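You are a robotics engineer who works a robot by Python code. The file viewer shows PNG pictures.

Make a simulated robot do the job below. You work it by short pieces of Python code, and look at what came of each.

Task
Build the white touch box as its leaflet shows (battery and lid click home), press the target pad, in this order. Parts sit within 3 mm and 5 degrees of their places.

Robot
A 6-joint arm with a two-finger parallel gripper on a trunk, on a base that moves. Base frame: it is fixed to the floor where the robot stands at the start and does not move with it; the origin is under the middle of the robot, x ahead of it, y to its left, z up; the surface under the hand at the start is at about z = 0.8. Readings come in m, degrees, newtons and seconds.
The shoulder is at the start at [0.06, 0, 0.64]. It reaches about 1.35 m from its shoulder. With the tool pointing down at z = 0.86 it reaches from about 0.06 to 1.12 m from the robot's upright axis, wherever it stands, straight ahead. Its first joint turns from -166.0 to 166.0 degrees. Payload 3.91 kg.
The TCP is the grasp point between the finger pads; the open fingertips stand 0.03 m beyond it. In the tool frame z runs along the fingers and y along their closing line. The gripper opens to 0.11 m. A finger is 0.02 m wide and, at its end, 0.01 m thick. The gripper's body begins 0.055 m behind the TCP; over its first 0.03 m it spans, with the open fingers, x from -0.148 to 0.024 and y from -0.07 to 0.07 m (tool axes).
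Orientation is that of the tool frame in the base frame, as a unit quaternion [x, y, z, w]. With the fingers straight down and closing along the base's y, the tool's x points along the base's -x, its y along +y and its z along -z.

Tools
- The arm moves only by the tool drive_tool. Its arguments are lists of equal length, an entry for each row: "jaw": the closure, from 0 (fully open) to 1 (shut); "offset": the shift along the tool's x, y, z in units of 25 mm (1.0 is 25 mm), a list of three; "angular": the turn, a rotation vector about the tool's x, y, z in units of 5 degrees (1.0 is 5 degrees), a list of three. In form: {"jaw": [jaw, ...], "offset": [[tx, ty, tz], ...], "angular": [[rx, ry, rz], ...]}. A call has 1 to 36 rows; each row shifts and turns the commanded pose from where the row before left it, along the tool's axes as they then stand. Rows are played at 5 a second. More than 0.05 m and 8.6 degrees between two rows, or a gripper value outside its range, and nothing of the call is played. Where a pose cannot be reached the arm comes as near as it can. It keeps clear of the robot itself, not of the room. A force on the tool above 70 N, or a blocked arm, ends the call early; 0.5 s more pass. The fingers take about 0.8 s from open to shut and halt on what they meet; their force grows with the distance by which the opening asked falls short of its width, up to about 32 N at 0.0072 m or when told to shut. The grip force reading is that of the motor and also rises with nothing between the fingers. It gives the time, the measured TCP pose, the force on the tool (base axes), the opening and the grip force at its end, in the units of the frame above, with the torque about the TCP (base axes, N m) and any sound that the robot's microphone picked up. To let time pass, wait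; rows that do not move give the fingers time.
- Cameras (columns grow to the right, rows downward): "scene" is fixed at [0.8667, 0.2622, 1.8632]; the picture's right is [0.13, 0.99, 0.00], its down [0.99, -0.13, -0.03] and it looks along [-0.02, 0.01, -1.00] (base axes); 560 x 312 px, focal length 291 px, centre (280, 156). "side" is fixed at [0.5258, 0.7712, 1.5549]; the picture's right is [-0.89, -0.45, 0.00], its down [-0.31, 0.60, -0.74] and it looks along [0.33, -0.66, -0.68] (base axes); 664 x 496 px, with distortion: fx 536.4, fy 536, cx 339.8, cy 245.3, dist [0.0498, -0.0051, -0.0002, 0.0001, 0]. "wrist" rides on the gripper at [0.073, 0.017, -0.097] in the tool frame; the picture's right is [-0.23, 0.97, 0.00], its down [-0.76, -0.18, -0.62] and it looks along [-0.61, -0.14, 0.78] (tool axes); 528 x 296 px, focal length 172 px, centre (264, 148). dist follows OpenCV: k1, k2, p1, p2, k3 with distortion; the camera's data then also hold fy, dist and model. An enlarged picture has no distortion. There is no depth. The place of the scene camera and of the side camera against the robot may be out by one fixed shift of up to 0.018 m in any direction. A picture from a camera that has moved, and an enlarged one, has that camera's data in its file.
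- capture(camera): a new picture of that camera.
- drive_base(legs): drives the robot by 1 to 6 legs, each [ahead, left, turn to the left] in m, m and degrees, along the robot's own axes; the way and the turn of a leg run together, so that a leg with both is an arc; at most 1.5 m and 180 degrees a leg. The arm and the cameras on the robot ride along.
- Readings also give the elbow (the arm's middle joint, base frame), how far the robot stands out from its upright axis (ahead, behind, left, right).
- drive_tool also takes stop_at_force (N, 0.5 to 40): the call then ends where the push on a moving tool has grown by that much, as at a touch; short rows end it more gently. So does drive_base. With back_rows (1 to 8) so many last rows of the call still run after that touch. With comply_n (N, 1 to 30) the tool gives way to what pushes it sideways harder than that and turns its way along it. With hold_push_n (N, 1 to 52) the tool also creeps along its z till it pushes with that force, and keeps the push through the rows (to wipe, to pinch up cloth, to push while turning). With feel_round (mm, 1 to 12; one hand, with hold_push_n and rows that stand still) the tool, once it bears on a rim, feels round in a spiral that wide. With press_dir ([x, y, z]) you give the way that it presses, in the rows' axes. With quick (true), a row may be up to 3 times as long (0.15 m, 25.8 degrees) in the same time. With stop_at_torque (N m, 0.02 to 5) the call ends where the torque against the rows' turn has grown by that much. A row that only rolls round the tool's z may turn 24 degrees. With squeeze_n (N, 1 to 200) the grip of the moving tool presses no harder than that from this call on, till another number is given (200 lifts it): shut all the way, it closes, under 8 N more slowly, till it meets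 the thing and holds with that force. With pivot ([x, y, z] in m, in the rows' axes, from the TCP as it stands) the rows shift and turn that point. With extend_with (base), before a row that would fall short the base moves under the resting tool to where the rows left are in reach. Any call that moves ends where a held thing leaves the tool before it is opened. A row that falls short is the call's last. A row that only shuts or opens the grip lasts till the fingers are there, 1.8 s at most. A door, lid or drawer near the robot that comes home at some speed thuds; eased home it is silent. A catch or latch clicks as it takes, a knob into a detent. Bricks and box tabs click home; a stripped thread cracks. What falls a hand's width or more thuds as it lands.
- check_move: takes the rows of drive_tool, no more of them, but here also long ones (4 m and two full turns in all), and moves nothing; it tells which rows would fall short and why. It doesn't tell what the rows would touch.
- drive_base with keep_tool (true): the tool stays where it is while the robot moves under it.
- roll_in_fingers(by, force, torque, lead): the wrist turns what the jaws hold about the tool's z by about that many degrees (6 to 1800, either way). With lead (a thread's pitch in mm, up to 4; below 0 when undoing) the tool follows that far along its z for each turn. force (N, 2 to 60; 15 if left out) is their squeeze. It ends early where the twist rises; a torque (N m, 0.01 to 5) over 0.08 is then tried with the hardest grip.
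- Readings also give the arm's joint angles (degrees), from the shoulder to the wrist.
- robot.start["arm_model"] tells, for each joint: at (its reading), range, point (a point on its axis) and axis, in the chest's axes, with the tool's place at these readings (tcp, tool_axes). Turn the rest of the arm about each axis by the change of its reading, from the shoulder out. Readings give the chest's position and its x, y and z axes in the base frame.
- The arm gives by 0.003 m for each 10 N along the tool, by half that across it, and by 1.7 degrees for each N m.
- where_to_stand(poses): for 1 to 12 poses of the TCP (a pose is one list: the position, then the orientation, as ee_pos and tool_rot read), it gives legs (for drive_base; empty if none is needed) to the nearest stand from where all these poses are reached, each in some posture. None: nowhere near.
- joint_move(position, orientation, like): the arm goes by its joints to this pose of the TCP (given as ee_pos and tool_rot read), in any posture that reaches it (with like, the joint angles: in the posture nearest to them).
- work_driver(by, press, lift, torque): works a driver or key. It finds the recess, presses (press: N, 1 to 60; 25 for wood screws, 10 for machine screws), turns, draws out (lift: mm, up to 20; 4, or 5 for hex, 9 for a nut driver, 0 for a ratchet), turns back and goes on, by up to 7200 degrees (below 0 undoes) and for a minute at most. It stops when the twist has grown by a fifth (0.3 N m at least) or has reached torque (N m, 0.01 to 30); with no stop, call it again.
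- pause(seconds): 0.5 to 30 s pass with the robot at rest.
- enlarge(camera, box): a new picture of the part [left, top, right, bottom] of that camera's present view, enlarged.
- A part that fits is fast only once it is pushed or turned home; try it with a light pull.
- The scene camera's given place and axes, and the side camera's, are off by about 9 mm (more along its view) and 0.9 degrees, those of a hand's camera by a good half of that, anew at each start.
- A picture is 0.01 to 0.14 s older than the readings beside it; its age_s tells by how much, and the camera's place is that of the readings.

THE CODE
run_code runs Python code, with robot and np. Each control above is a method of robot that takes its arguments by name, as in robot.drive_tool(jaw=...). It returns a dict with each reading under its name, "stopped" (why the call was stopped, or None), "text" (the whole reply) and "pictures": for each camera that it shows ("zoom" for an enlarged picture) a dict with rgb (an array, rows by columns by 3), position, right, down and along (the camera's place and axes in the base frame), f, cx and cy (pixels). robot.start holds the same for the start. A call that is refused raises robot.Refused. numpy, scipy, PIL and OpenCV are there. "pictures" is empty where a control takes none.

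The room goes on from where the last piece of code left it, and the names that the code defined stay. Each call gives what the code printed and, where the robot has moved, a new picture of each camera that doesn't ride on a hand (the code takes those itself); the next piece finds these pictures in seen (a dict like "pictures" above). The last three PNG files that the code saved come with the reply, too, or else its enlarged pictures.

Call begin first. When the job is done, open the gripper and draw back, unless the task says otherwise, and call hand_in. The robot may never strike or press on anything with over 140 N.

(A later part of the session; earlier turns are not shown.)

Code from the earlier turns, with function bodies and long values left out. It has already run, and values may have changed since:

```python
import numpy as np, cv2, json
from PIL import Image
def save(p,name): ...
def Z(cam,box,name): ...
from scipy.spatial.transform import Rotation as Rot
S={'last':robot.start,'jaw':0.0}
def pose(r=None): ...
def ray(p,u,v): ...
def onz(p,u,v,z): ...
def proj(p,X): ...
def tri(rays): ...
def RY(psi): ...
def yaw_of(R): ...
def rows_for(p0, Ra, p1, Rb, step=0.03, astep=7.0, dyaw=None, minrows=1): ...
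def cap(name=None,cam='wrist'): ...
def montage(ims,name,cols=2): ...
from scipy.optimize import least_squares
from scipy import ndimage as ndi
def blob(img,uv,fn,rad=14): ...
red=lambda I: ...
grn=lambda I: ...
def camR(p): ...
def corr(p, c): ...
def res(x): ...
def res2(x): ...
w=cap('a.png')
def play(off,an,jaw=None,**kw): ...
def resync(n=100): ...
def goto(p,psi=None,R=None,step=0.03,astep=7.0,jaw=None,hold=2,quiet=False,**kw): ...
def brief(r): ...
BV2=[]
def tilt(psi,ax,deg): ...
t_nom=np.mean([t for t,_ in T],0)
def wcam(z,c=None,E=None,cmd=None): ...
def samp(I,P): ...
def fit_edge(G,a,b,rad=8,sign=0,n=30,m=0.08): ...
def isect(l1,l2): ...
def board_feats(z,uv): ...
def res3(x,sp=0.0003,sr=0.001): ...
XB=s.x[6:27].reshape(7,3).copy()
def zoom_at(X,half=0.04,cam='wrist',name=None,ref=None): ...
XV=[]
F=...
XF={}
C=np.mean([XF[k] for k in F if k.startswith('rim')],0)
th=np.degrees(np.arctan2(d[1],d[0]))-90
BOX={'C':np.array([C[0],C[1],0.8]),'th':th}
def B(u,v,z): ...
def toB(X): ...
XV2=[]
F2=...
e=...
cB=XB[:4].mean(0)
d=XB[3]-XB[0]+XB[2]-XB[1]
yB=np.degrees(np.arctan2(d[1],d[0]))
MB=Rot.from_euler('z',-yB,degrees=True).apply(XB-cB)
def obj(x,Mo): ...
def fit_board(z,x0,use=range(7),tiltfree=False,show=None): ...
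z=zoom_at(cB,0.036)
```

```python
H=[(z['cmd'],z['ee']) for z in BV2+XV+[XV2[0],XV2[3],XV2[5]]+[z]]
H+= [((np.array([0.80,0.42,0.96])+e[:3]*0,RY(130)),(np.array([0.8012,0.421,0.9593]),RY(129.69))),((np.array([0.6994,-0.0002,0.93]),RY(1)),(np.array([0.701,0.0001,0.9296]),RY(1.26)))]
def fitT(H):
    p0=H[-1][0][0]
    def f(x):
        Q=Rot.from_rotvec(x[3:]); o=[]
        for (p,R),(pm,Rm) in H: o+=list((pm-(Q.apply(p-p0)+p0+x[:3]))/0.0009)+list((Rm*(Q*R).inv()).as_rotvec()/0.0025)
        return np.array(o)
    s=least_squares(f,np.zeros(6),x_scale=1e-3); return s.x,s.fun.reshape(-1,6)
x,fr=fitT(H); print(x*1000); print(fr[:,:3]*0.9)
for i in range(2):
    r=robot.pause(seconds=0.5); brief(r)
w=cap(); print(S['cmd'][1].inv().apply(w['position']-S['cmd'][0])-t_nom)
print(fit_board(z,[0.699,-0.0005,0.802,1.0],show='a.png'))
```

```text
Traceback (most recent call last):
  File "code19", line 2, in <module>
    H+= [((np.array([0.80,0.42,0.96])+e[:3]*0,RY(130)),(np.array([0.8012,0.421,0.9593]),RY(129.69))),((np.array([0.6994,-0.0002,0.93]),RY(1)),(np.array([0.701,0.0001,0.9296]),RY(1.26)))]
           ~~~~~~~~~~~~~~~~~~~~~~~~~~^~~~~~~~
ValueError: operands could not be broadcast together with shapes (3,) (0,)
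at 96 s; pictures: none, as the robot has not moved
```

```python
H=[(q['cmd'],q['ee']) for q in BV2+XV+[XV2[0],XV2[3],XV2[5]]]
H+= [((np.array([0.80,0.42,0.96]),RY(130)),(np.array([0.8012,0.421,0.9593]),RY(129.69))),((np.array([0.6994,-0.0002,0.93]),RY(1)),(np.array([0.701,0.0001,0.9296]),RY(1.26))),(z['cmd'],z['ee'])]
def fitT(H):
    p0=H[-1][0][0]
    def f(x):
        Q=Rot.from_rotvec(x[3:]); o=[]
        for (p,R),(pm,Rm) in H: o+=list((pm-(Q.apply(p-p0)+p0+x[:3]))/0.0009)+list((Rm*(Q*R).inv()).as_rotvec()/0.0025)
        return np.array(o)
    s=least_squares(f,np.zeros(6),x_scale=1e-3); return s.x,s.fun.reshape(-1,6)
x,fr=fitT(H[14:]); print(x*1000); print(np.round(fr*[.9,.9,.9,2.5,2.5,2.5],1))
for i in range(2):
    r=robot.pause(seconds=0.5); brief(r)
w=cap(); print(w['position']-S['cmd'][0]-S['cmd'][1].apply(t_nom))
print(fit_board(z,[0.699,-0.0005,0.802,1.0],show='a.png'))
```

```text
[0.9437 0.5187 0.0137 0.1959 0.6676 2.4029]
[[ 0.3  0.3  0.6 -1.9  3.5 -4.8]
 [-0.5 -0.5 -1.  -3.4 -6.1 -0.1]
 [-0.5  0.3 -0.3  3.9  1.1 -0.8]
 [-1.3 -0.1 -0.2  1.1 -2.2 -0.1]
 [ 0.3  1.   1.7 -1.5  0.8  3.4]
 [-1.9 -1.5  1.5 -4.2 -0.4 -3.5]
 [-0.6 -0.3  0.   1.9  1.2  0.7]
 [ 1.2  0.3 -0.7 -0.2 -0.7 -7.8]
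 [ 0.6 -0.2 -0.4 -0.2 -0.7  2.1]
 [ 2.3  0.8 -1.1 -0.3  5.3  2.1]]
t=96.1 p=[0.7026 0.0011 0.8609] dcmd=[ 3.2  1.3 -1.1] yaw=1.26 z=[-0.006  -0.0001] F=[0.5, 0.3, 0.5] T=[-0.01, 0.0, -0.03] w=0.0308 ff=0.1 stop=None ['mean force: [0.18, -0.06, 0.04]']
t=96.6 p=[0.7024 0.0009 0.8608] dcmd=[ 3.   1.1 -1.2] yaw=1.26 z=[-0.006  -0.0001] F=[-0.2, -0.4, 0.2] T=[-0.02, -0.02, 0.01] w=0.0308 ff=0.1 stop=None ['mean force: [-0.1, 0.11, -0.17]']
[ 0.0008 -0.0007 -0.0023]
(array([ 0.6994, -0.0005,  0.8007,  0.8658]), array([-0.2,  4.3,  1.2, -0.5, -1.3, -0.5, -0.1,  2.3,  4.9, 10.5,  0.2, -2.4, -1.3, -3.7]))
at 97 s; pictures: scene, side, a.png
```

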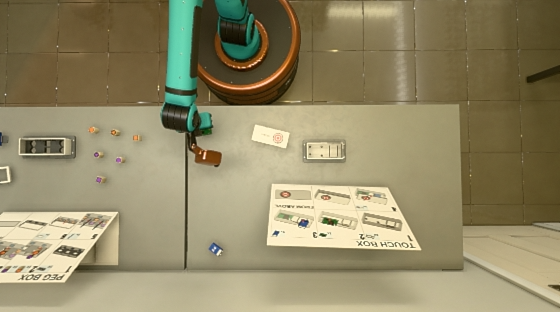

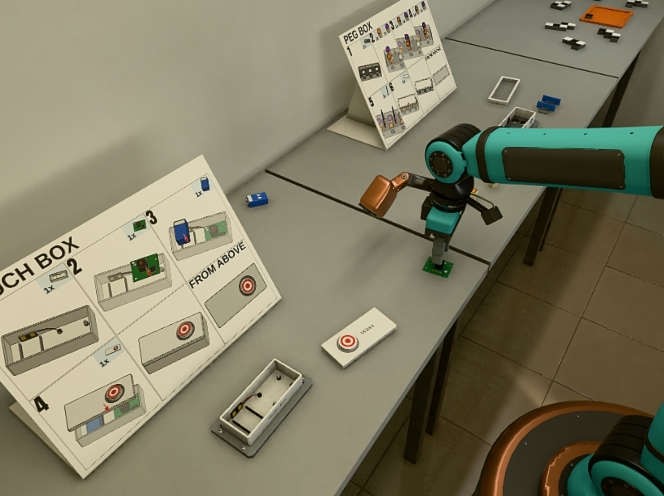

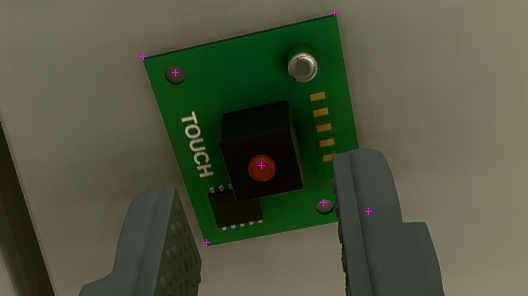

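```python
def circ(c,r,n=16,z=None):
    a=np.linspace(0,2*np.pi,n,endpoint=False); P=np.array(c)+np.stack([r*np.cos(a),r*np.sin(a),0*a],1); Tn=np.stack([-np.sin(a),np.cos(a),0*a],1); return P,Tn
def seg(a,b,n=20,m=0.06):
    a=np.array(a,float);b=np.array(b,float); s_=np.linspace(m,1-m,n)[:,None]; return a+(b-a)*s_,np.tile((b-a)/np.linalg.norm(b-a),(n,1))
def objR(x):
    R=Rot.from_euler('z',x[3],degrees=True)
    return Rot.from_euler('xy',x[4:6],degrees=True)*R if len(x)>4 else R
def edgefit(views,model,x0,rads=(10,6,3,2),free=None,show=None,prior=None,thr=0.15):
    # views: list of (camera dict); model: list of (points,tangents,channel fn,sign); sign +1: inside (left of tangent) is higher
    x=np.array(x0,float); free=list(range(len(x))) if free is None else free
    for rad in rads:
        data=[]
        for P in views:
            I=P['rgb'].astype(float); cache={}
            for (Q,Tn,fn,sg) in model:
                if fn not in cache: cache[fn]=ndi.gaussian_filter(fn(I),0.6)
                G=cache[fn]; R=objR(x); X=R.apply(Q)+x[:3]; uv=proj(P,X); t=proj(P,X+R.apply(Tn)*1e-4)-uv; t/=np.linalg.norm(t,axis=1)[:,None]
                nn=np.stack([t[:,1],-t[:,0]],1)   # left of tangent as seen from above
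                ss=np.arange(-rad-2,rad+2.01,0.25); V=samp(G,uv[:,None]+ss[None,:,None]*nn[:,None]); g=ndi.gaussian_filter1d(V,2.5,axis=1,order=1)
                g=(np.abs(g) if sg==0 else g*sg)[:,8:-8]; i=g.argmax(1); gm=g.max(1)
                ok=(uv[:,0]>2)&(uv[:,1]>2)&(uv[:,0]<I.shape[1]-2)&(uv[:,1]<I.shape[0]-2)&(gm>thr)&(i>0)&(i<g.shape[1]-1)
                if ok.any(): data.append((P,Q[ok],(uv+ss[8:-8][i][:,None]*nn)[ok],nn[ok]))
        def f(y):
            xx=x.copy(); xx[free]=y; R=objR(xx)
            o=[((proj(P,R.apply(Q)+xx[:3])-q)*nn).sum(1) for P,Q,q,nn in data]
            if prior is not None: o.append((xx-np.array(x0))/np.array(prior))
            return np.concatenate(o)
        s=least_squares(f,x[free],loss='cauchy',f_scale=max(0.5,rad/4),x_scale=np.array([1e-3]*3+[1]*(len(x)-3))[free]); x[free]=s.x
    if show:
        ims=[]
        for P in views:
            im=cv2.resize(P['rgb'],None,fx=2,fy=2,interpolation=cv2.INTER_CUBIC)
            for (Q,_,_,_) in model:
                for q in proj(P,objR(x).apply(Q)+x[:3]): cv2.circle(im,(int(2*q[0]),int(2*q[1])),1,(255,0,255),-1)
            ims.append(im)
        montage(ims,show,1 if len(ims)<3 else 2)
    return x,(int((np.abs(s.fun)<1).sum()),len(s.fun),float(np.median(np.abs(s.fun))))
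cg=lambda I:100*(I[...,1]-I[...,0])/(I.sum(2)+20)*2+100*(I[...,1]-I[...,2])/(I.sum(2)+20)
cr=lambda I:100*(I[...,0]-I[...,1])/(I.sum(2)+20)
lum=lambda I:40*np.log(I.mean(2)+10)
cs=np.array([[-26,-22,0],[26,-22,0],[26,22,0],[-26,22,0]])/1000*0.996
MBOARD=[(*seg(cs[i],cs[(i+1)%4],25),cg,1) for i in range(4)]+[(*circ([-.0209,-.0159,0],.0021),cg,-1),(*circ([.0209,.0109,0],.0021),cg,-1),(*circ([-.002,0,.0168],.0029),cr,1)]
print(edgefit([wcam(z)],MBOARD,[0.6994,-0.0005,0.802,1.0],show='a.png'))
for k in (0,6,9,12): print(edgefit([wcam(BV2[k])],MBOARD,[*cB,1.0]))
```

```text
(array([ 0.6991, -0.0003,  0.8029,  0.8159]), (122, 124, 0.25498278951243525))
(array([ 0.701 , -0.0007,  0.8011,  1.1976]), (129, 135, 0.21629433498552178))
(array([ 0.7013, -0.0005,  0.8027,  0.8641]), (136, 136, 0.24895966811086656))
(array([0.7   , 0.0001, 0.8015, 0.9777]), (132, 135, 0.2515782423556464))
(array([ 0.7016, -0.0004,  0.8023,  0.9566]), (132, 141, 0.24062069187227728))
at 97 s; pictures: a.png
```

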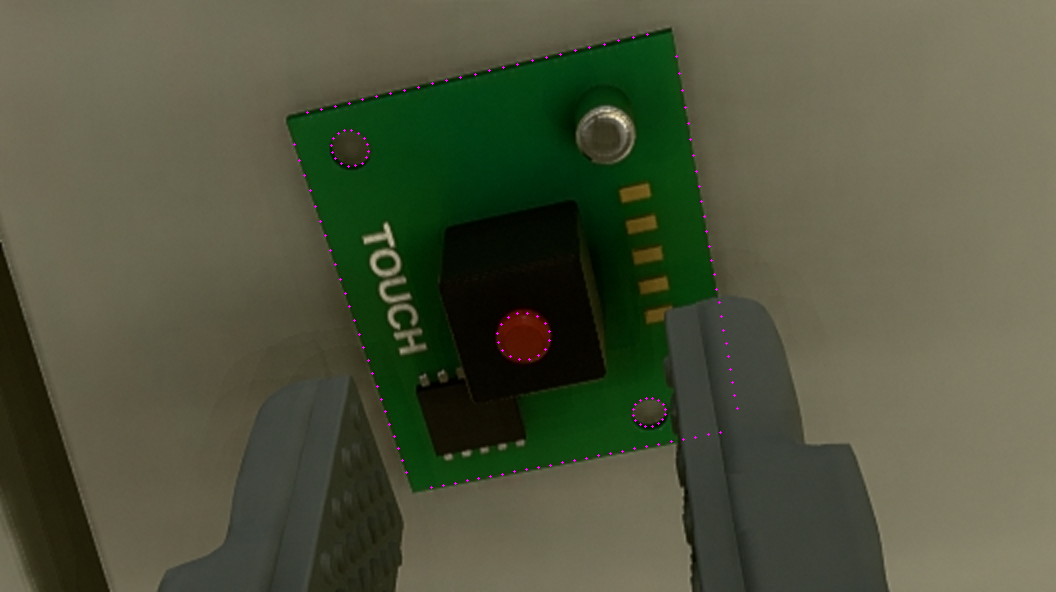

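```python
r=goto([0.6978,-0.0003,0.846],psi=0.9,hold=1,step=0.01)
r=goto([0.6978,-0.0003,0.837],psi=0.9,hold=3,step=0.004,stop_at_force=4)
z=zoom_at(cB,0.036); xb,q=edgefit([wcam(z)],MBOARD,[0.700,-0.0003,0.802,1.0]); print(xb,q)
def fingers_overlay(z,name,wd=None):
    P=wcam(z); p,R=z['cmd']; wd=wd or S['last']['gripper_width']; im=cv2.resize(z['rgb'],None,fx=2,fy=2,interpolation=cv2.INTER_CUBIC)
    for sy in (-1,1):
        for sx in (-1,1):
            for yy in (wd/2,wd/2+0.01):
                a=proj(P,p+R.apply([sx*0.01,sy*yy,0.03]));b=proj(P,p+R.apply([sx*0.01,sy*yy,0.01]))
                cv2.line(im,tuple(int(2*v) for v in a),tuple(int(2*v) for v in b),(255,255,0),1)
    Image.fromarray(im).save(name)
fingers_overlay(z,'a.png')
zoom_at(cB+[0,0,0.01],0.045,cam='side',name='b.png');
```

```text
t=97.5 p=[0.6986 0.0004 0.8451] dcmd=[ 0.8  0.7 -0.9] yaw=1.26 z=[-0.006  -0.0001] F=[-0.2, -1.0, 0.8] T=[0.02, -0.02, 0.01] w=0.0308 ff=0.0 stop=None []
t=98.8 p=[ 0.6994 -0.0009  0.8364] dcmd=[ 1.6 -0.6 -0.6] yaw=1.26 z=[-0.006  -0.0001] F=[-0.6, -0.8, 0.4] T=[-0.02, -0.01, -0.01] w=0.0308 ff=0.0 stop=None ['mean force: [0.06, 0.29, 0.02]']
[0.7003 0.0001 0.8026 0.6492] (100, 109, 0.3477898504810546)
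at 99 s; pictures: scene, side, a.png, b.png
```

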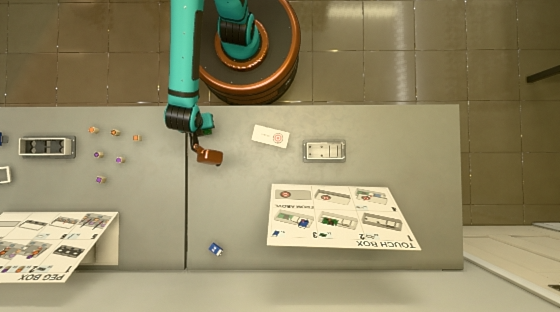

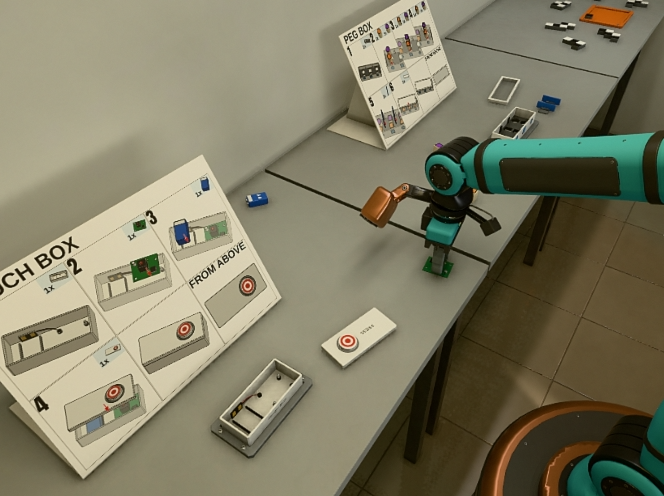

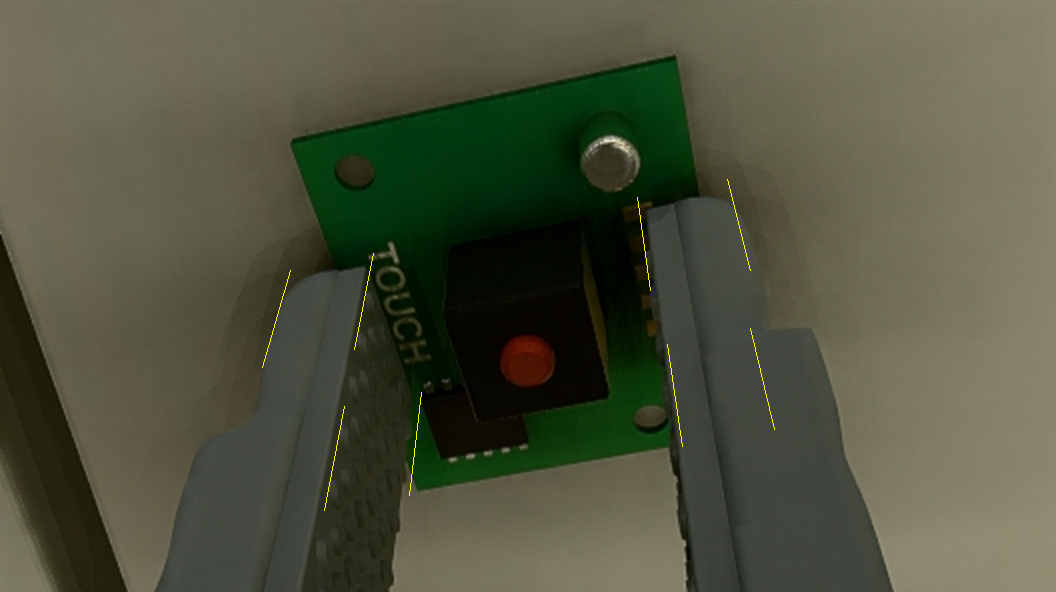

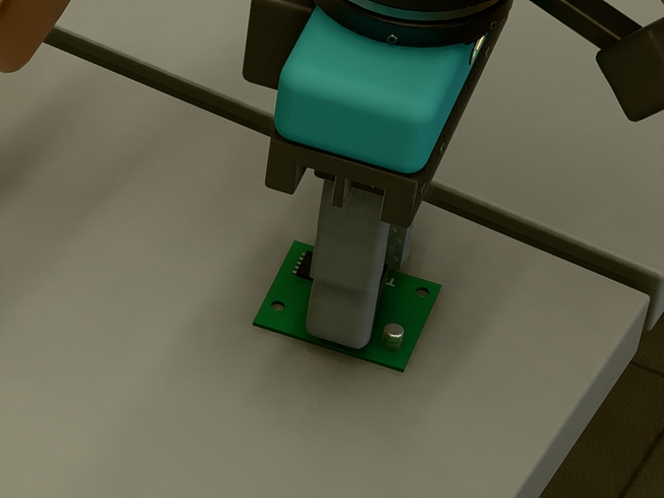

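```python
r=goto([0.6980,-0.0001,0.836],psi=0.9,hold=1)
r=play([[0,0,0]]*8,[[0,0,0]]*8,jaw=1.0,squeeze_n=22); brief(r)
z=zoom_at(cB,0.036); xb,q=edgefit([wcam(z)],MBOARD,[0.700,-0.0003,0.802,1.0]); print(xb,q)
r=goto([0.6980,-0.0001,0.88],hold=3,step=0.012)
z=zoom_at(cB+[0,0,0.044],0.036); xb,q=edgefit([wcam(z)],MBOARD,[0.700,-0.0003,0.846,1.0],show='a.png'); print(xb,q)
print(edgefit([wcam(z)],MBOARD,[*xb,0,0]))
zoom_at(cB+[0,0,0.045],0.045,cam='side',name='b.png');
```

```text
t=99.3 p=[0.6983 0.0009 0.8354] dcmd=[ 0.3  1.  -0.6] yaw=1.26 z=[-0.006  -0.0001] F=[0.1, 0.9, 0.7] T=[-0.02, -0.01, 0.01] w=0.0308 ff=0.0 stop=None []
t=101.7 p=[0.6985 0.0009 0.8352] dcmd=[ 0.5  1.  -0.8] yaw=0.92 z=[0. 0.] F=[0.2, -0.4, -0.2] T=[0.0, -0.02, -0.03] w=0.0150 ff=18.6 stop=None ['mean force: [0.09, -0.02, -0.04]']
[ 0.7008 -0.0004  0.8026  0.6838] (85, 98, 0.253563580519776)
t=103.2 p=[0.6997 0.0005 0.8797] dcmd=[ 1.7  0.6 -0.3] yaw=0.92 z=[0. 0.] F=[-0.4, -0.4, -0.2] T=[0.0, -0.05, -0.02] w=0.0150 ff=18.5 stop=None ['mean force: [-0.18, 0.21, 0.06]']
[ 0.701  -0.0005  0.8463  0.5359] (89, 99, 0.26647714647703236)
(array([ 0.7012, -0.0005,  0.846 ,  0.4179, -0.5495, -0.4399]), (88, 97, 0.2226142884728947))
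at 103 s; pictures: scene, side, a.png, b.png
```

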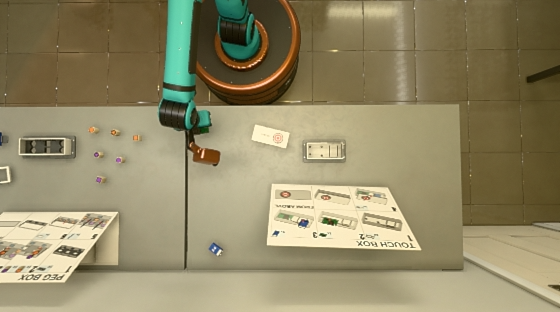

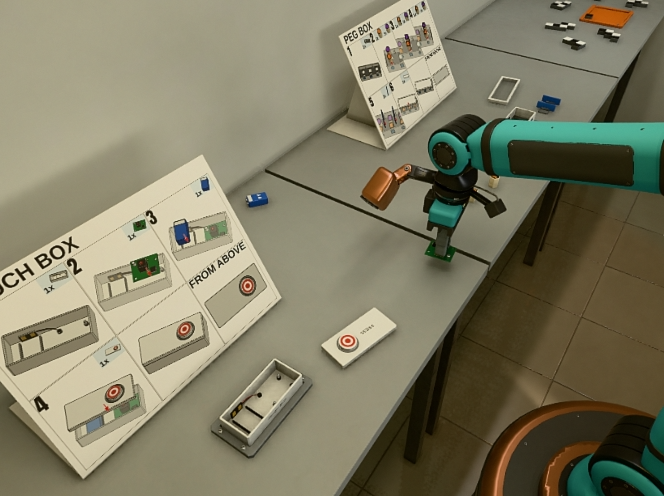

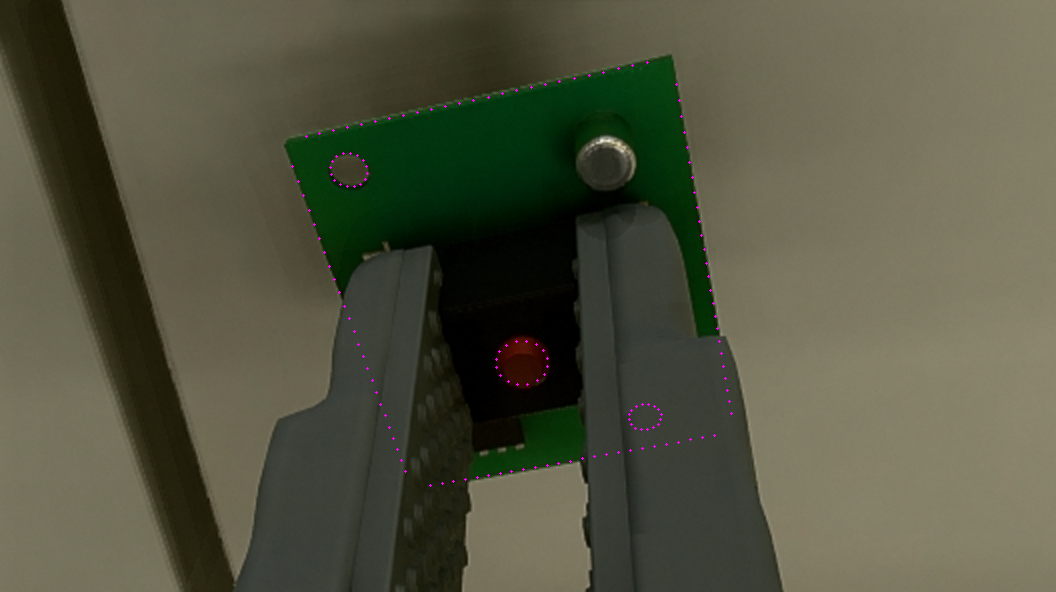

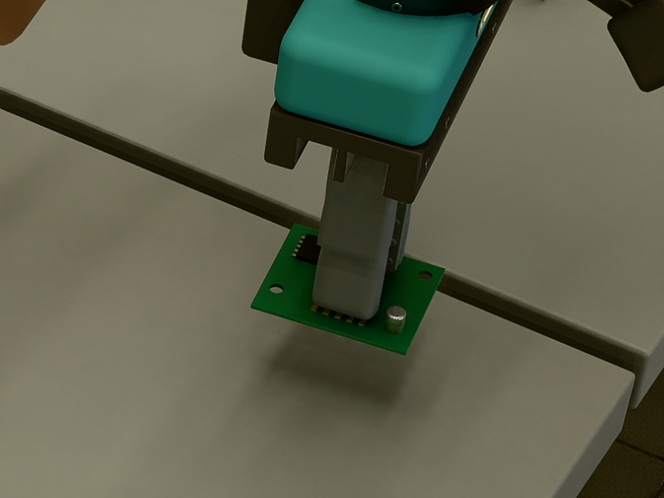

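```python
p,R=S['cmd']; HB=dict(t=R.inv().apply(xb[:3]-p),dy=xb[3]-yaw_of(R)); print(HB)
def tcp_for(Hd,c,yaw):
    R=RY(yaw-Hd['dy']); return np.array(c)-R.apply(Hd['t']),R
goto([0.70,0.0,0.93],hold=0)
p,R=tcp_for(HB,B(0.2,-29.1,95),BOX['th']-90); goto(p,R=R,hold=1)
p,R=tcp_for(HB,B(0.2,-29.1,45),BOX['th']-90); goto(p,R=R,hold=4,step=0.012)
z1=zoom_at(B(0,0,20),0.05,name='a.png'); z2=zoom_at(B(0,0,15),0.025,name='b.png')
zoom_at(B(0,-20,20),0.05,cam='side',name='c.png');
```

```text
{'t': array([-0.003 , -0.0004,  0.0337]), 'dy': np.float64(-0.3641165927279818)}
t=104.2 p=[0.7    0.0015 0.9292] dcmd=[ 0.   1.5 -0.8] yaw=0.92 z=[0. 0.] F=[-0.7, 0.5, 0.4] T=[0.0, 0.01, 0.01] w=0.0150 ff=19.2 stop=None []
t=108.6 p=[0.8412 0.3943 0.9304] dcmd=[-2.2  0.1  1.7] yaw=-97.70 z=[0.0002 0.0028] F=[-0.4, -0.9, 0.3] T=[0.0, 0.0, -0.02] w=0.0150 ff=19.2 stop=None []
t=110.5 p=[0.844  0.3951 0.8776] dcmd=[ 0.6  0.9 -1.1] yaw=-97.70 z=[0.0002 0.0028] F=[0.5, 0.0, -0.4] T=[-0.03, -0.02, -0.02] w=0.0150 ff=19.3 stop=None ['mean force: [0.11, 0.26, -0.4]']
at 111 s; pictures: scene, side, a.png, b.png, c.png
```

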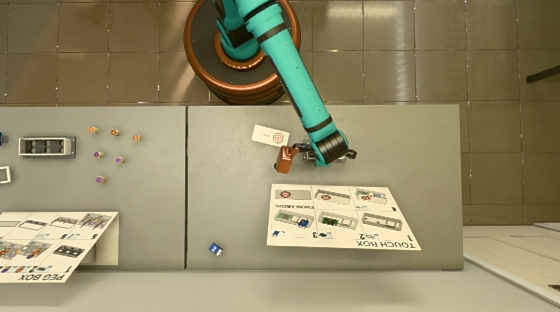

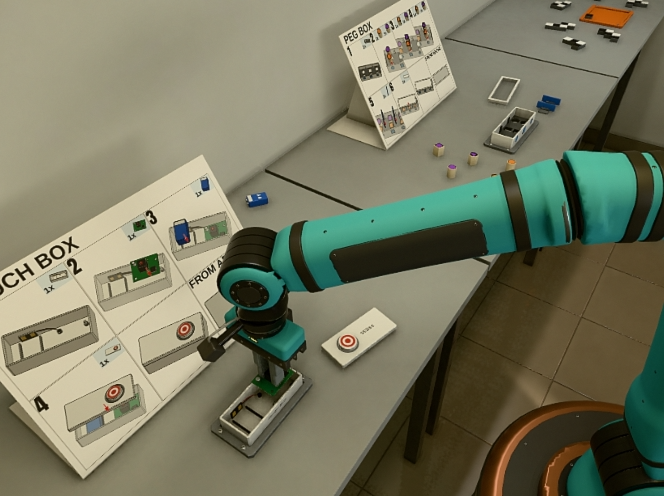

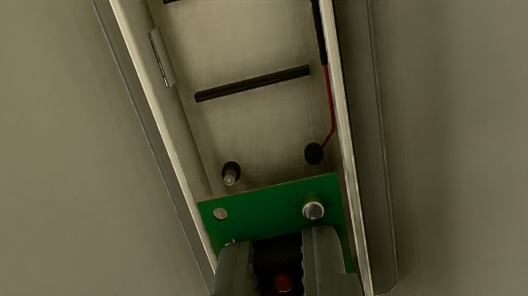

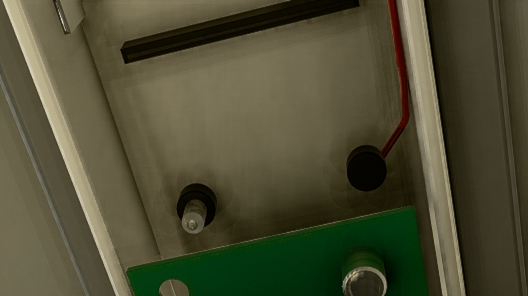

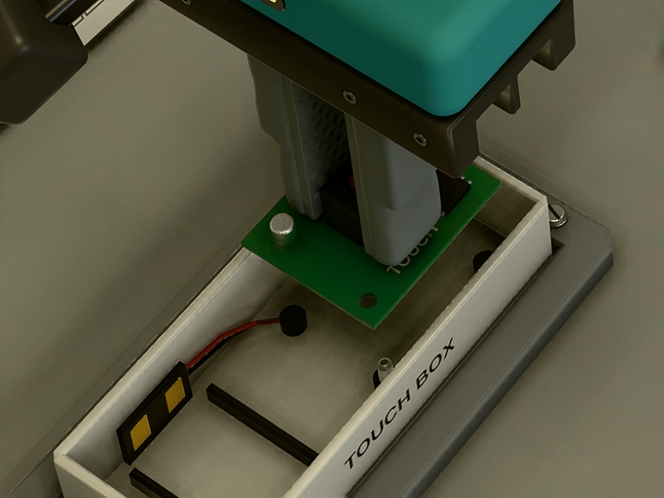

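```python
names=['pinA_tip','pinB_tip','restW','restF']
ob=[]
grp2={0:4,1:4,2:4,3:5,4:5,5:6,6:6,7:6}
for j,n in enumerate(names):
    for k,q in F2[n].items(): ob.append((XV2[k],grp2[k],j,np.array(q)-[(k%2)*528,(k//2)*296]))
    for k,q in F[n].items():
        if j>=2 or k==0: ob.append((XV[k],k,j,np.array(q)-[(k%2)*528,(k//2)*296]))
ob+=[(z2,7,1,np.array([192.5,225])),(z2,7,2,np.array([367,171.5]))]
def rb(x):
    X=x[:12].reshape(4,3);E=x[12:].reshape(-1,3);o=[]
    for z_,g,j,q in ob: o+=list((proj(wcam(z_,E=np.r_[E[g],0,0,0]),X[j])-q)/0.8)
    o+=list(E.ravel()/0.0007)+[(X[0,2]-X[1,2])/1e-4,(X[2,2]-X[3,2])/1e-4]; return np.array(o)
s=least_squares(rb,np.r_[np.concatenate([XF[n] for n in names]),np.zeros(24)],x_scale=1e-3,loss='soft_l1')
XP=s.x[:12].reshape(4,3); print(toB(XP)); print(s.x[12:].reshape(-1,3)*1000); print(np.round(s.fun[:2*len(ob)],1))
d=XP[0]-XP[1]; print(np.linalg.norm(d),np.degrees(np.arctan2(d[1],d[0])-np.arctan2(26.8,41.8)))
def board_now():
    p,R=S['cmd']; return np.r_[p+R.apply(HB['t']),yaw_of(R)+HB['dy']]
z3=zoom_at(board_now()[:3],0.036); xb2,q=edgefit([wcam(z3)],MBOARD,board_now()); print(xb2,board_now(),q)
print('hole',toB(obj(xb2,np.array([[-.0209,-.0159,0],[.0209,.0109,0]]))))
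print('pin',toB(onz(wcam(z2),192.5,225,XP[1,2])),'rest',toB(onz(wcam(z2),367,171.5,XP[2,2])))
```

```text
[[ 10.881  -50.1292  15.6422]
 [-15.7199  -8.8239  15.6132]
 [ 15.8626  -8.9923   8.4588]
 [-15.6726 -50.276    8.4804]]
[[-0.156  -0.0193 -0.0269]
 [ 0.2217 -0.2338 -0.0087]
 [ 0.4717  0.2149  0.1411]
 [-0.1612 -0.26    0.046 ]
 [-0.159   1.4272  0.3274]
 [-0.1737 -0.8751  0.0355]
 [-0.3023 -0.2946  0.0158]
 [ 0.343   0.6319 -0.7044]]
[ 0.2  0.3  0.3 -1.  -0.7 -1.   0.7  0.7  0.9  0.  -0.  -0.1  0.3  0.6 -0.7 -0.1  0.5  1.7  0.5  0.4 -1.5 -0.9 -0.5 -0.8  0.3  0.2 -0.1  0.6  0.9 -0.  -0.2
 -0.1  0.3  0.2 -0.2  0.6  0.2  0.7 -0.3 -0.5 -0.5 -1.3 -0.7  1.1 -0.1 -0.   0.1 -0.3  0.3 -0.8 -0.3  0.5]
0.04912976976223031 -98.10602675880764
[  0.8426   0.391    0.845  -98.4205] [  0.8426   0.3913   0.845  -98.2219] (91, 104, 0.30110717501834905)
hole [[-15.6056  -8.4201  44.9964]
 [ 11.0494 -50.3127  44.9964]]
pin [-16.2009  -9.8682  15.6132] rest [15.6484 -9.8633  8.4588]
at 111 s; pictures: 190_zoom.png
```

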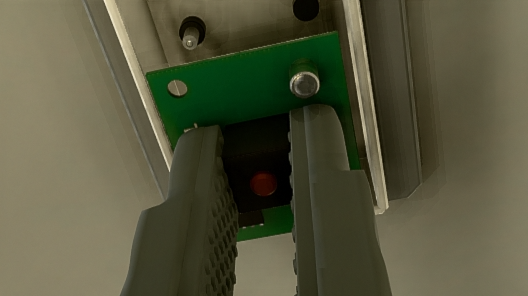

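```python
p,R=tcp_for(HB,B(-0.3,-30.1,23),-98.05); goto(p,R=R,hold=4,step=0.004,stop_at_force=3)
z2=zoom_at(B(0,0,15),0.025,name='a.png')
zs=zoom_at(B(-5,-12,18),0.02,cam='side',name='b.png');
for X in XP: print(proj(wcam(z2),X))
```

```text
t=112.7 p=[0.8429 0.3932 0.8576] dcmd=[ 0.1 -0.1  0.9] yaw=-97.70 z=[0.0002 0.0028] F=[-0.5, -0.2, -1.3] T=[0.03, 0.0, 0.01] w=0.0150 ff=19.1 stop=None ['mean force: [0.12, 0.18, -0.22]']
[380.3686 378.3096]
[192.7133 218.3727]
[366.3613 166.217 ]
[254.7362 381.8042]
at 113 s; pictures: scene, side, a.png, b.png
```

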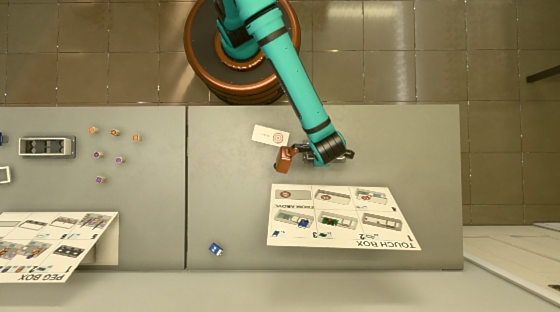

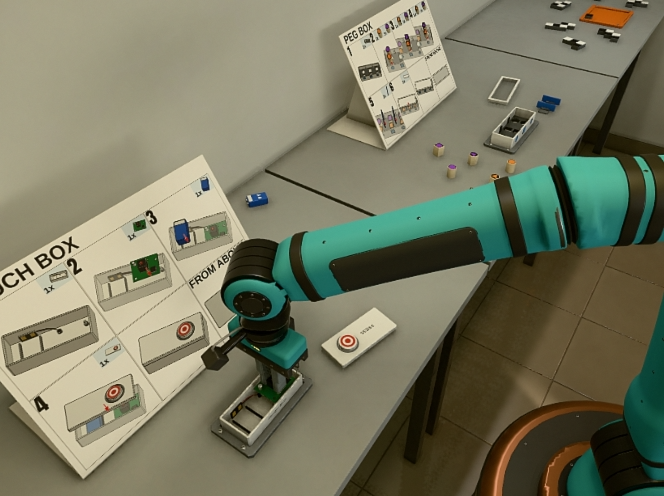

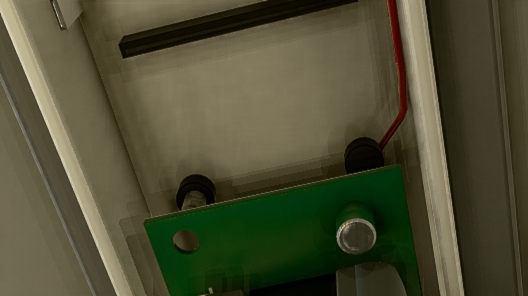

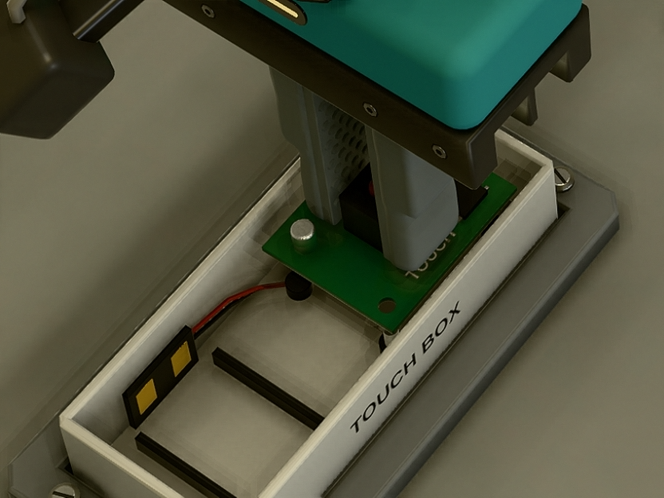

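```python
def rect(P,z,u0,u1,v0,v1,res=0.1):
    us=np.arange(u0,u1,res);vs=np.arange(v1,v0,-res); U,V=np.meshgrid(us,vs)
    X=BOX['C']+Rot.from_euler('z',BOX['th'],degrees=True).apply(np.stack([U.ravel(),V.ravel(),np.full(U.size,z)],1)/1000)
    uv=proj(P,X).reshape(*U.shape,2).astype(np.float32)-0.5
    return cv2.remap(P['rgb'],uv[...,0],uv[...,1],cv2.INTER_CUBIC)
zref=[o[0] for o in ob if o[1]==7][0]
def shift(a,b,box,res=0.1,m=30):
    x0,y0,x1,y1=box; A=np.log(a.astype(np.float32).mean(2)+10);Bm=np.log(b.astype(np.float32).mean(2)+10)
    Tm=A[y0:y1,x0:x1]; Sx=Bm[y0-m:y1+m,x0-m:x1+m]; c=cv2.matchTemplate(Sx,Tm,cv2.TM_CCOEFF_NORMED); i=np.unravel_index(c.argmax(),c.shape)
    return (i[1]-m)*res,-(i[0]-m)*res,round(float(c.max()),2)
a=rect(wcam(zref),6,-30,30,-20,30); b=rect(wcam(z2),6,-30,30,-20,30)
montage([a,b],'a.png')
print('rib end',shift(a,b,(70,70,200,160)),'pin base',shift(a,b,(95,335,185,380)),'rest',shift(a,b,(410,335,470,380)))
print('hole',toB(onz(wcam(z2),186.3,241,0.823)))
```

```text
rib end (np.float64(0.2), np.float64(1.0), 0.99) pin base (np.float64(0.4), np.float64(1.3), 0.99) rest (np.float64(0.1), np.float64(1.4000000000000001), 0.99)
hole [-16.2484  -9.4678  23.    ]
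at 113 s; pictures: a.png
```

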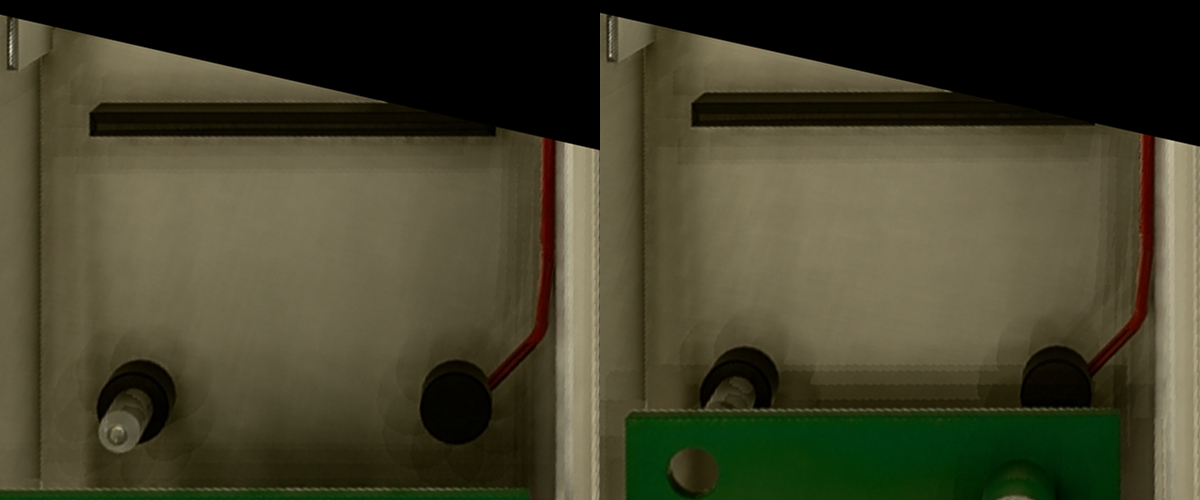

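```python
p,R=tcp_for(HB,B(-0.1,-29.5,21),-98.05); goto(p,R=R,hold=1,step=0.002)
p,R=tcp_for(HB,B(-0.1,-29.5,16),-98.05); goto(p,R=R,hold=4,step=0.001,stop_at_force=3)
z2=zoom_at(B(0,-8,15),0.022,name='a.png')
zs=zoom_at(B(-5,-12,18),0.02,cam='side',name='b.png');
```

```text
t=113.6 p=[0.8424 0.394  0.8553] dcmd=[-0.7  0.1  0.6] yaw=-97.70 z=[0.0002 0.0028] F=[0.2, 0.2, -0.3] T=[-0.01, 0.0, -0.01] w=0.0150 ff=19.1 stop=None []
t=115.8 p=[0.8427 0.3936 0.8491] dcmd=[-0.4 -0.3 -0.6] yaw=-97.70 z=[0.0002 0.0028] F=[0.6, -0.4, -0.2] T=[0.02, 0.01, 0.02] w=0.0150 ff=19.7 stop=None ['mean force: [0.12, 0.07, -0.09]']
at 116 s; pictures: scene, side, a.png, b.png
```

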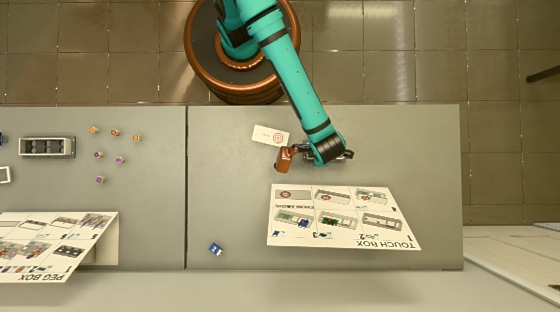

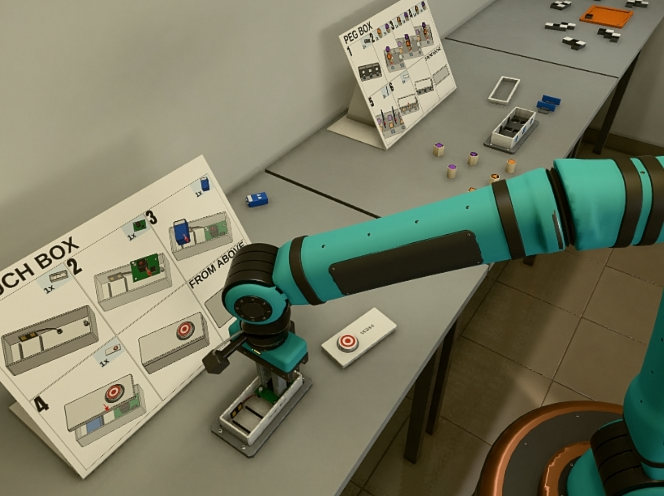

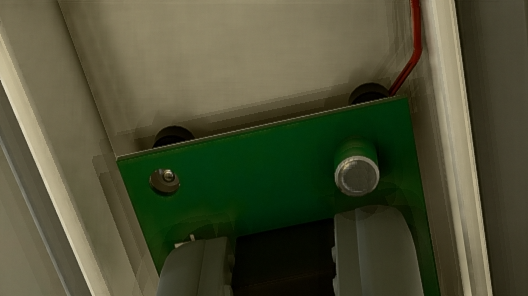

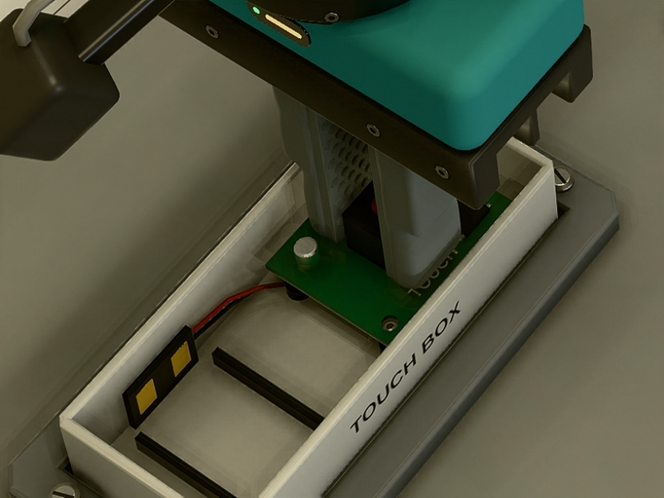

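```python
p,R=tcp_for(HB,B(0.1,-29.3,12),-98.05); goto(p,R=R,hold=3,step=0.001,stop_at_force=4)
z2=zoom_at(B(0,-8,12),0.022,name='a.png')
zs=zoom_at(B(-5,-12,15),0.02,cam='side',name='b.png');
print(toB(board_now()[:3]))
```

```text
t=117.6 p=[0.8434 0.3946 0.8471] dcmd=[0.1 0.6 1.4] yaw=-97.70 z=[0.0002 0.0028] F=[0.3, 0.5, -0.2] T=[0.03, 0.03, -0.01] w=0.0150 ff=19.2 stop=None ['mean force: [-0.17, 0.11, 0.14]']
[  0.1 -29.3  12. ]
at 118 s; pictures: scene, side, a.png, b.png
```

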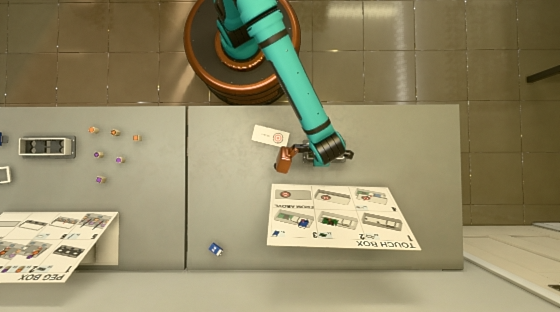

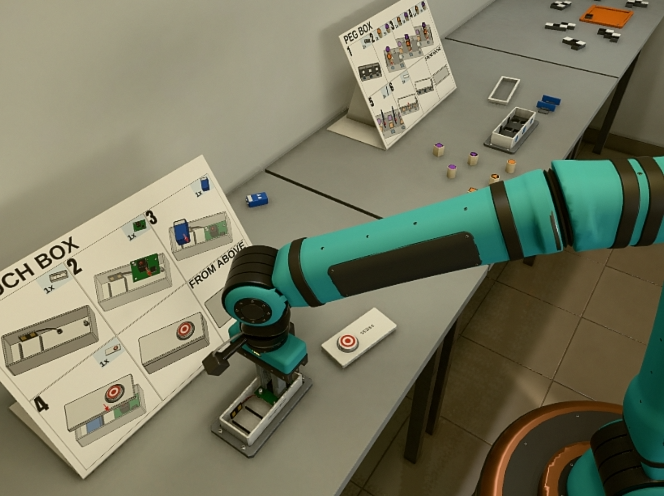

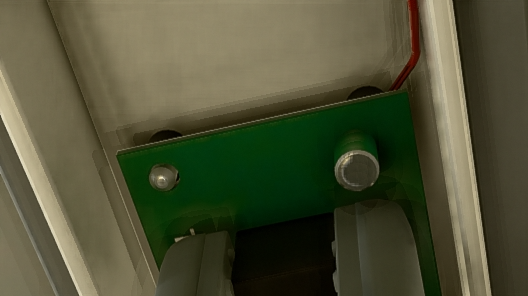

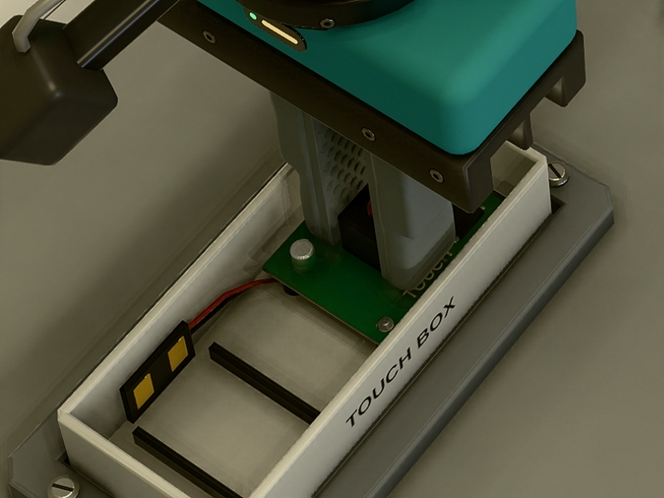

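```python
p,R=tcp_for(HB,B(0.1,-29.3,6.5),-98.05); r=goto(p,R=R,hold=3,step=0.0008,stop_at_force=4)
print(toB(board_now()[:3]))
r=robot.pause(seconds=0.6); brief(r)
z2=zoom_at(B(0,-8,10),0.022,name='a.png')
zs=zoom_at(B(-5,-12,15),0.02,cam='side',name='b.png');
```

```text
t=119.9 p=[0.8417 0.3939 0.8425] dcmd=[0. 0. 0.] yaw=-97.70 z=[0.0002 0.0028] F=[0.6, -0.4, 2.1] T=[-0.05, -0.01, 0.0] w=0.0150 ff=18.6 stop=stopped in row 9: the force on the tool changed by as much as was asked; the commanded pose now lies on the row's line, as far along as the tool got ['mean force: [0.66, 0.66, 4.06]', "stopped in row 9: the force on the tool changed by as much as was asked; the commanded pose now lies on the row's line, as far along as the tool got"]
[ -1.483  -29.5637   8.7837]
t=120.5 p=[0.8416 0.3938 0.8425] dcmd=[-0.1 -0.1  0. ] yaw=-97.70 z=[0.0002 0.0028] F=[0.9, 0.8, 1.7] T=[-0.01, -0.02, 0.01] w=0.0150 ff=19.4 stop=None ['mean force: [0.74, 0.13, 1.62]']
at 120 s; pictures: scene, side, a.png, b.png
```

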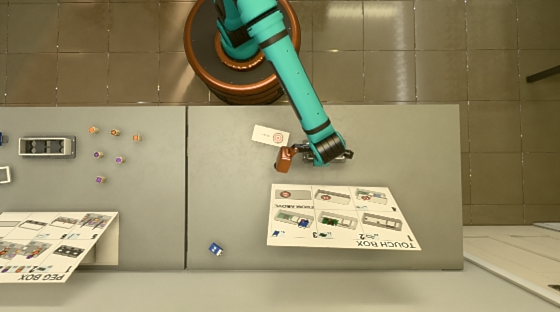

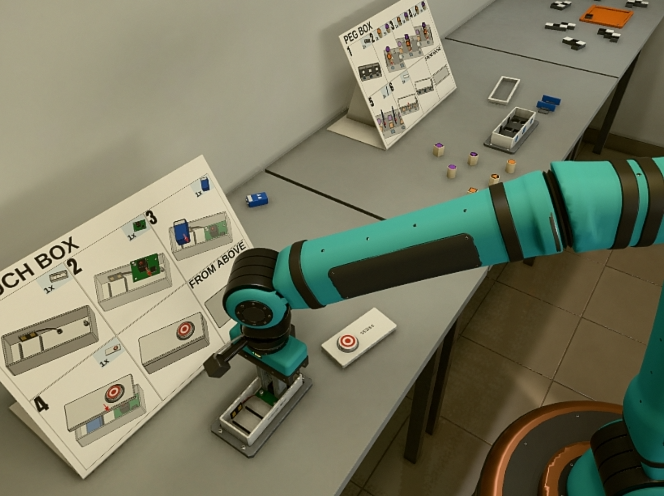

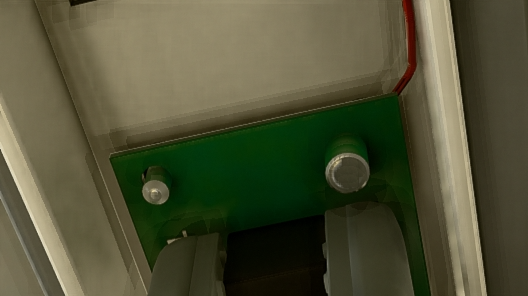

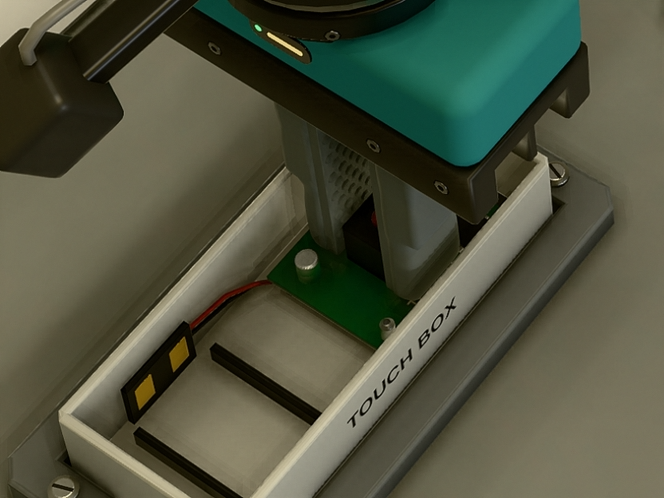

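```python
S['cmd']=tcp_for(HB,B(0.1,-29.3,8.8),-98.05)
import re
def play(off,an,jaw=None,**kw):
    if jaw is not None: S['jaw']=jaw
    for i in range(0,len(off),36):
        O=off[i:i+36];A=an[i:i+36]
        r=robot.drive_tool(jaw=[S['jaw']]*len(O),offset=O,angular=A,**kw); S['last']=r
        p,R=S['cmd']; path=[(p,R)]
        for o,a in zip(O,A):
            p=p+R.apply(np.array(o)*0.025); R=R*Rot.from_rotvec(np.radians(np.array(a)*5)); path.append((p,R))
        pm,Rm=pose(r)
        if 'hold_push_n' in kw or 'comply_n' in kw: S['cmd']=(pm,Rm)
        elif r['stopped']:
            m=re.search(r'row (\d+)',r['stopped'])
            if m and "row's line" in r['stopped']:
                k=int(m.group(1)); d=path[-1][0]-path[0][0]; d/=np.linalg.norm(d)+1e-12
                S['cmd']=(path[0][0]+d*((pm-path[0][0])@d),path[min(k,len(path)-1)][1])
            else: S['cmd']=(pm,Rm)
        else: S['cmd']=(p,R)
        if r['stopped']: break
    return r
def still(n=5,**kw):
    r=play([[0,0,0]]*n,[[0,0,0]]*n,**kw); brief(r); return r
def dz(d,step=0.01,hold=2,**kw):
    p,R=S['cmd']; return goto(p+[0,0,d],R=R,step=step,hold=hold,**kw)
still(5,jaw=0.80)
dz(0.05,step=0.008,hold=3)
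still(4,jaw=0.3)
z=zoom_at(B(0,-30,10),0.036); x,q=edgefit([wcam(z)],MBOARD,[*B(0,-29.3,10),-98.1,0,0],show='a.png'); print(toB(x[:3]),x[3:],q)
zs=zoom_at(B(0,-25,15),0.03,cam='side',name='b.png');
```

```text
t=121.6 p=[0.8432 0.396  0.8409] dcmd=[-0.1  2.  -1.6] yaw=-97.70 z=[0. 0.] F=[0.6, -0.2, 0.9] T=[-0.02, -0.01, 0.01] w=0.0218 ff=0.0 stop=None ['mean force: [0.04, 0.01, 0.11]']
t=123.7 p=[0.8407 0.3955 0.8919] dcmd=[-2.6  1.5 -0.6] yaw=-97.70 z=[0. 0.] F=[-0.2, -0.6, 0.0] T=[0.03, -0.04, 0.0] w=0.0218 ff=0.1 stop=None ['mean force: [0.23, 0.01, 0.52]']
t=125.1 p=[0.8411 0.3953 0.8922] dcmd=[-2.2  1.3 -0.3] yaw=-97.70 z=[-0.0015 -0.0013] F=[-0.3, 0.0, -0.4] T=[-0.03, -0.01, 0.0] w=0.0769 ff=0.0 stop=None ['mean force: [-0.18, -0.23, -0.08]']
[  0.7924 -30.1902   9.6605] [-98.166   -0.0064   0.7582] (120, 130, 0.22284402124831704)
at 125 s; pictures: scene, side, a.png, b.png
```

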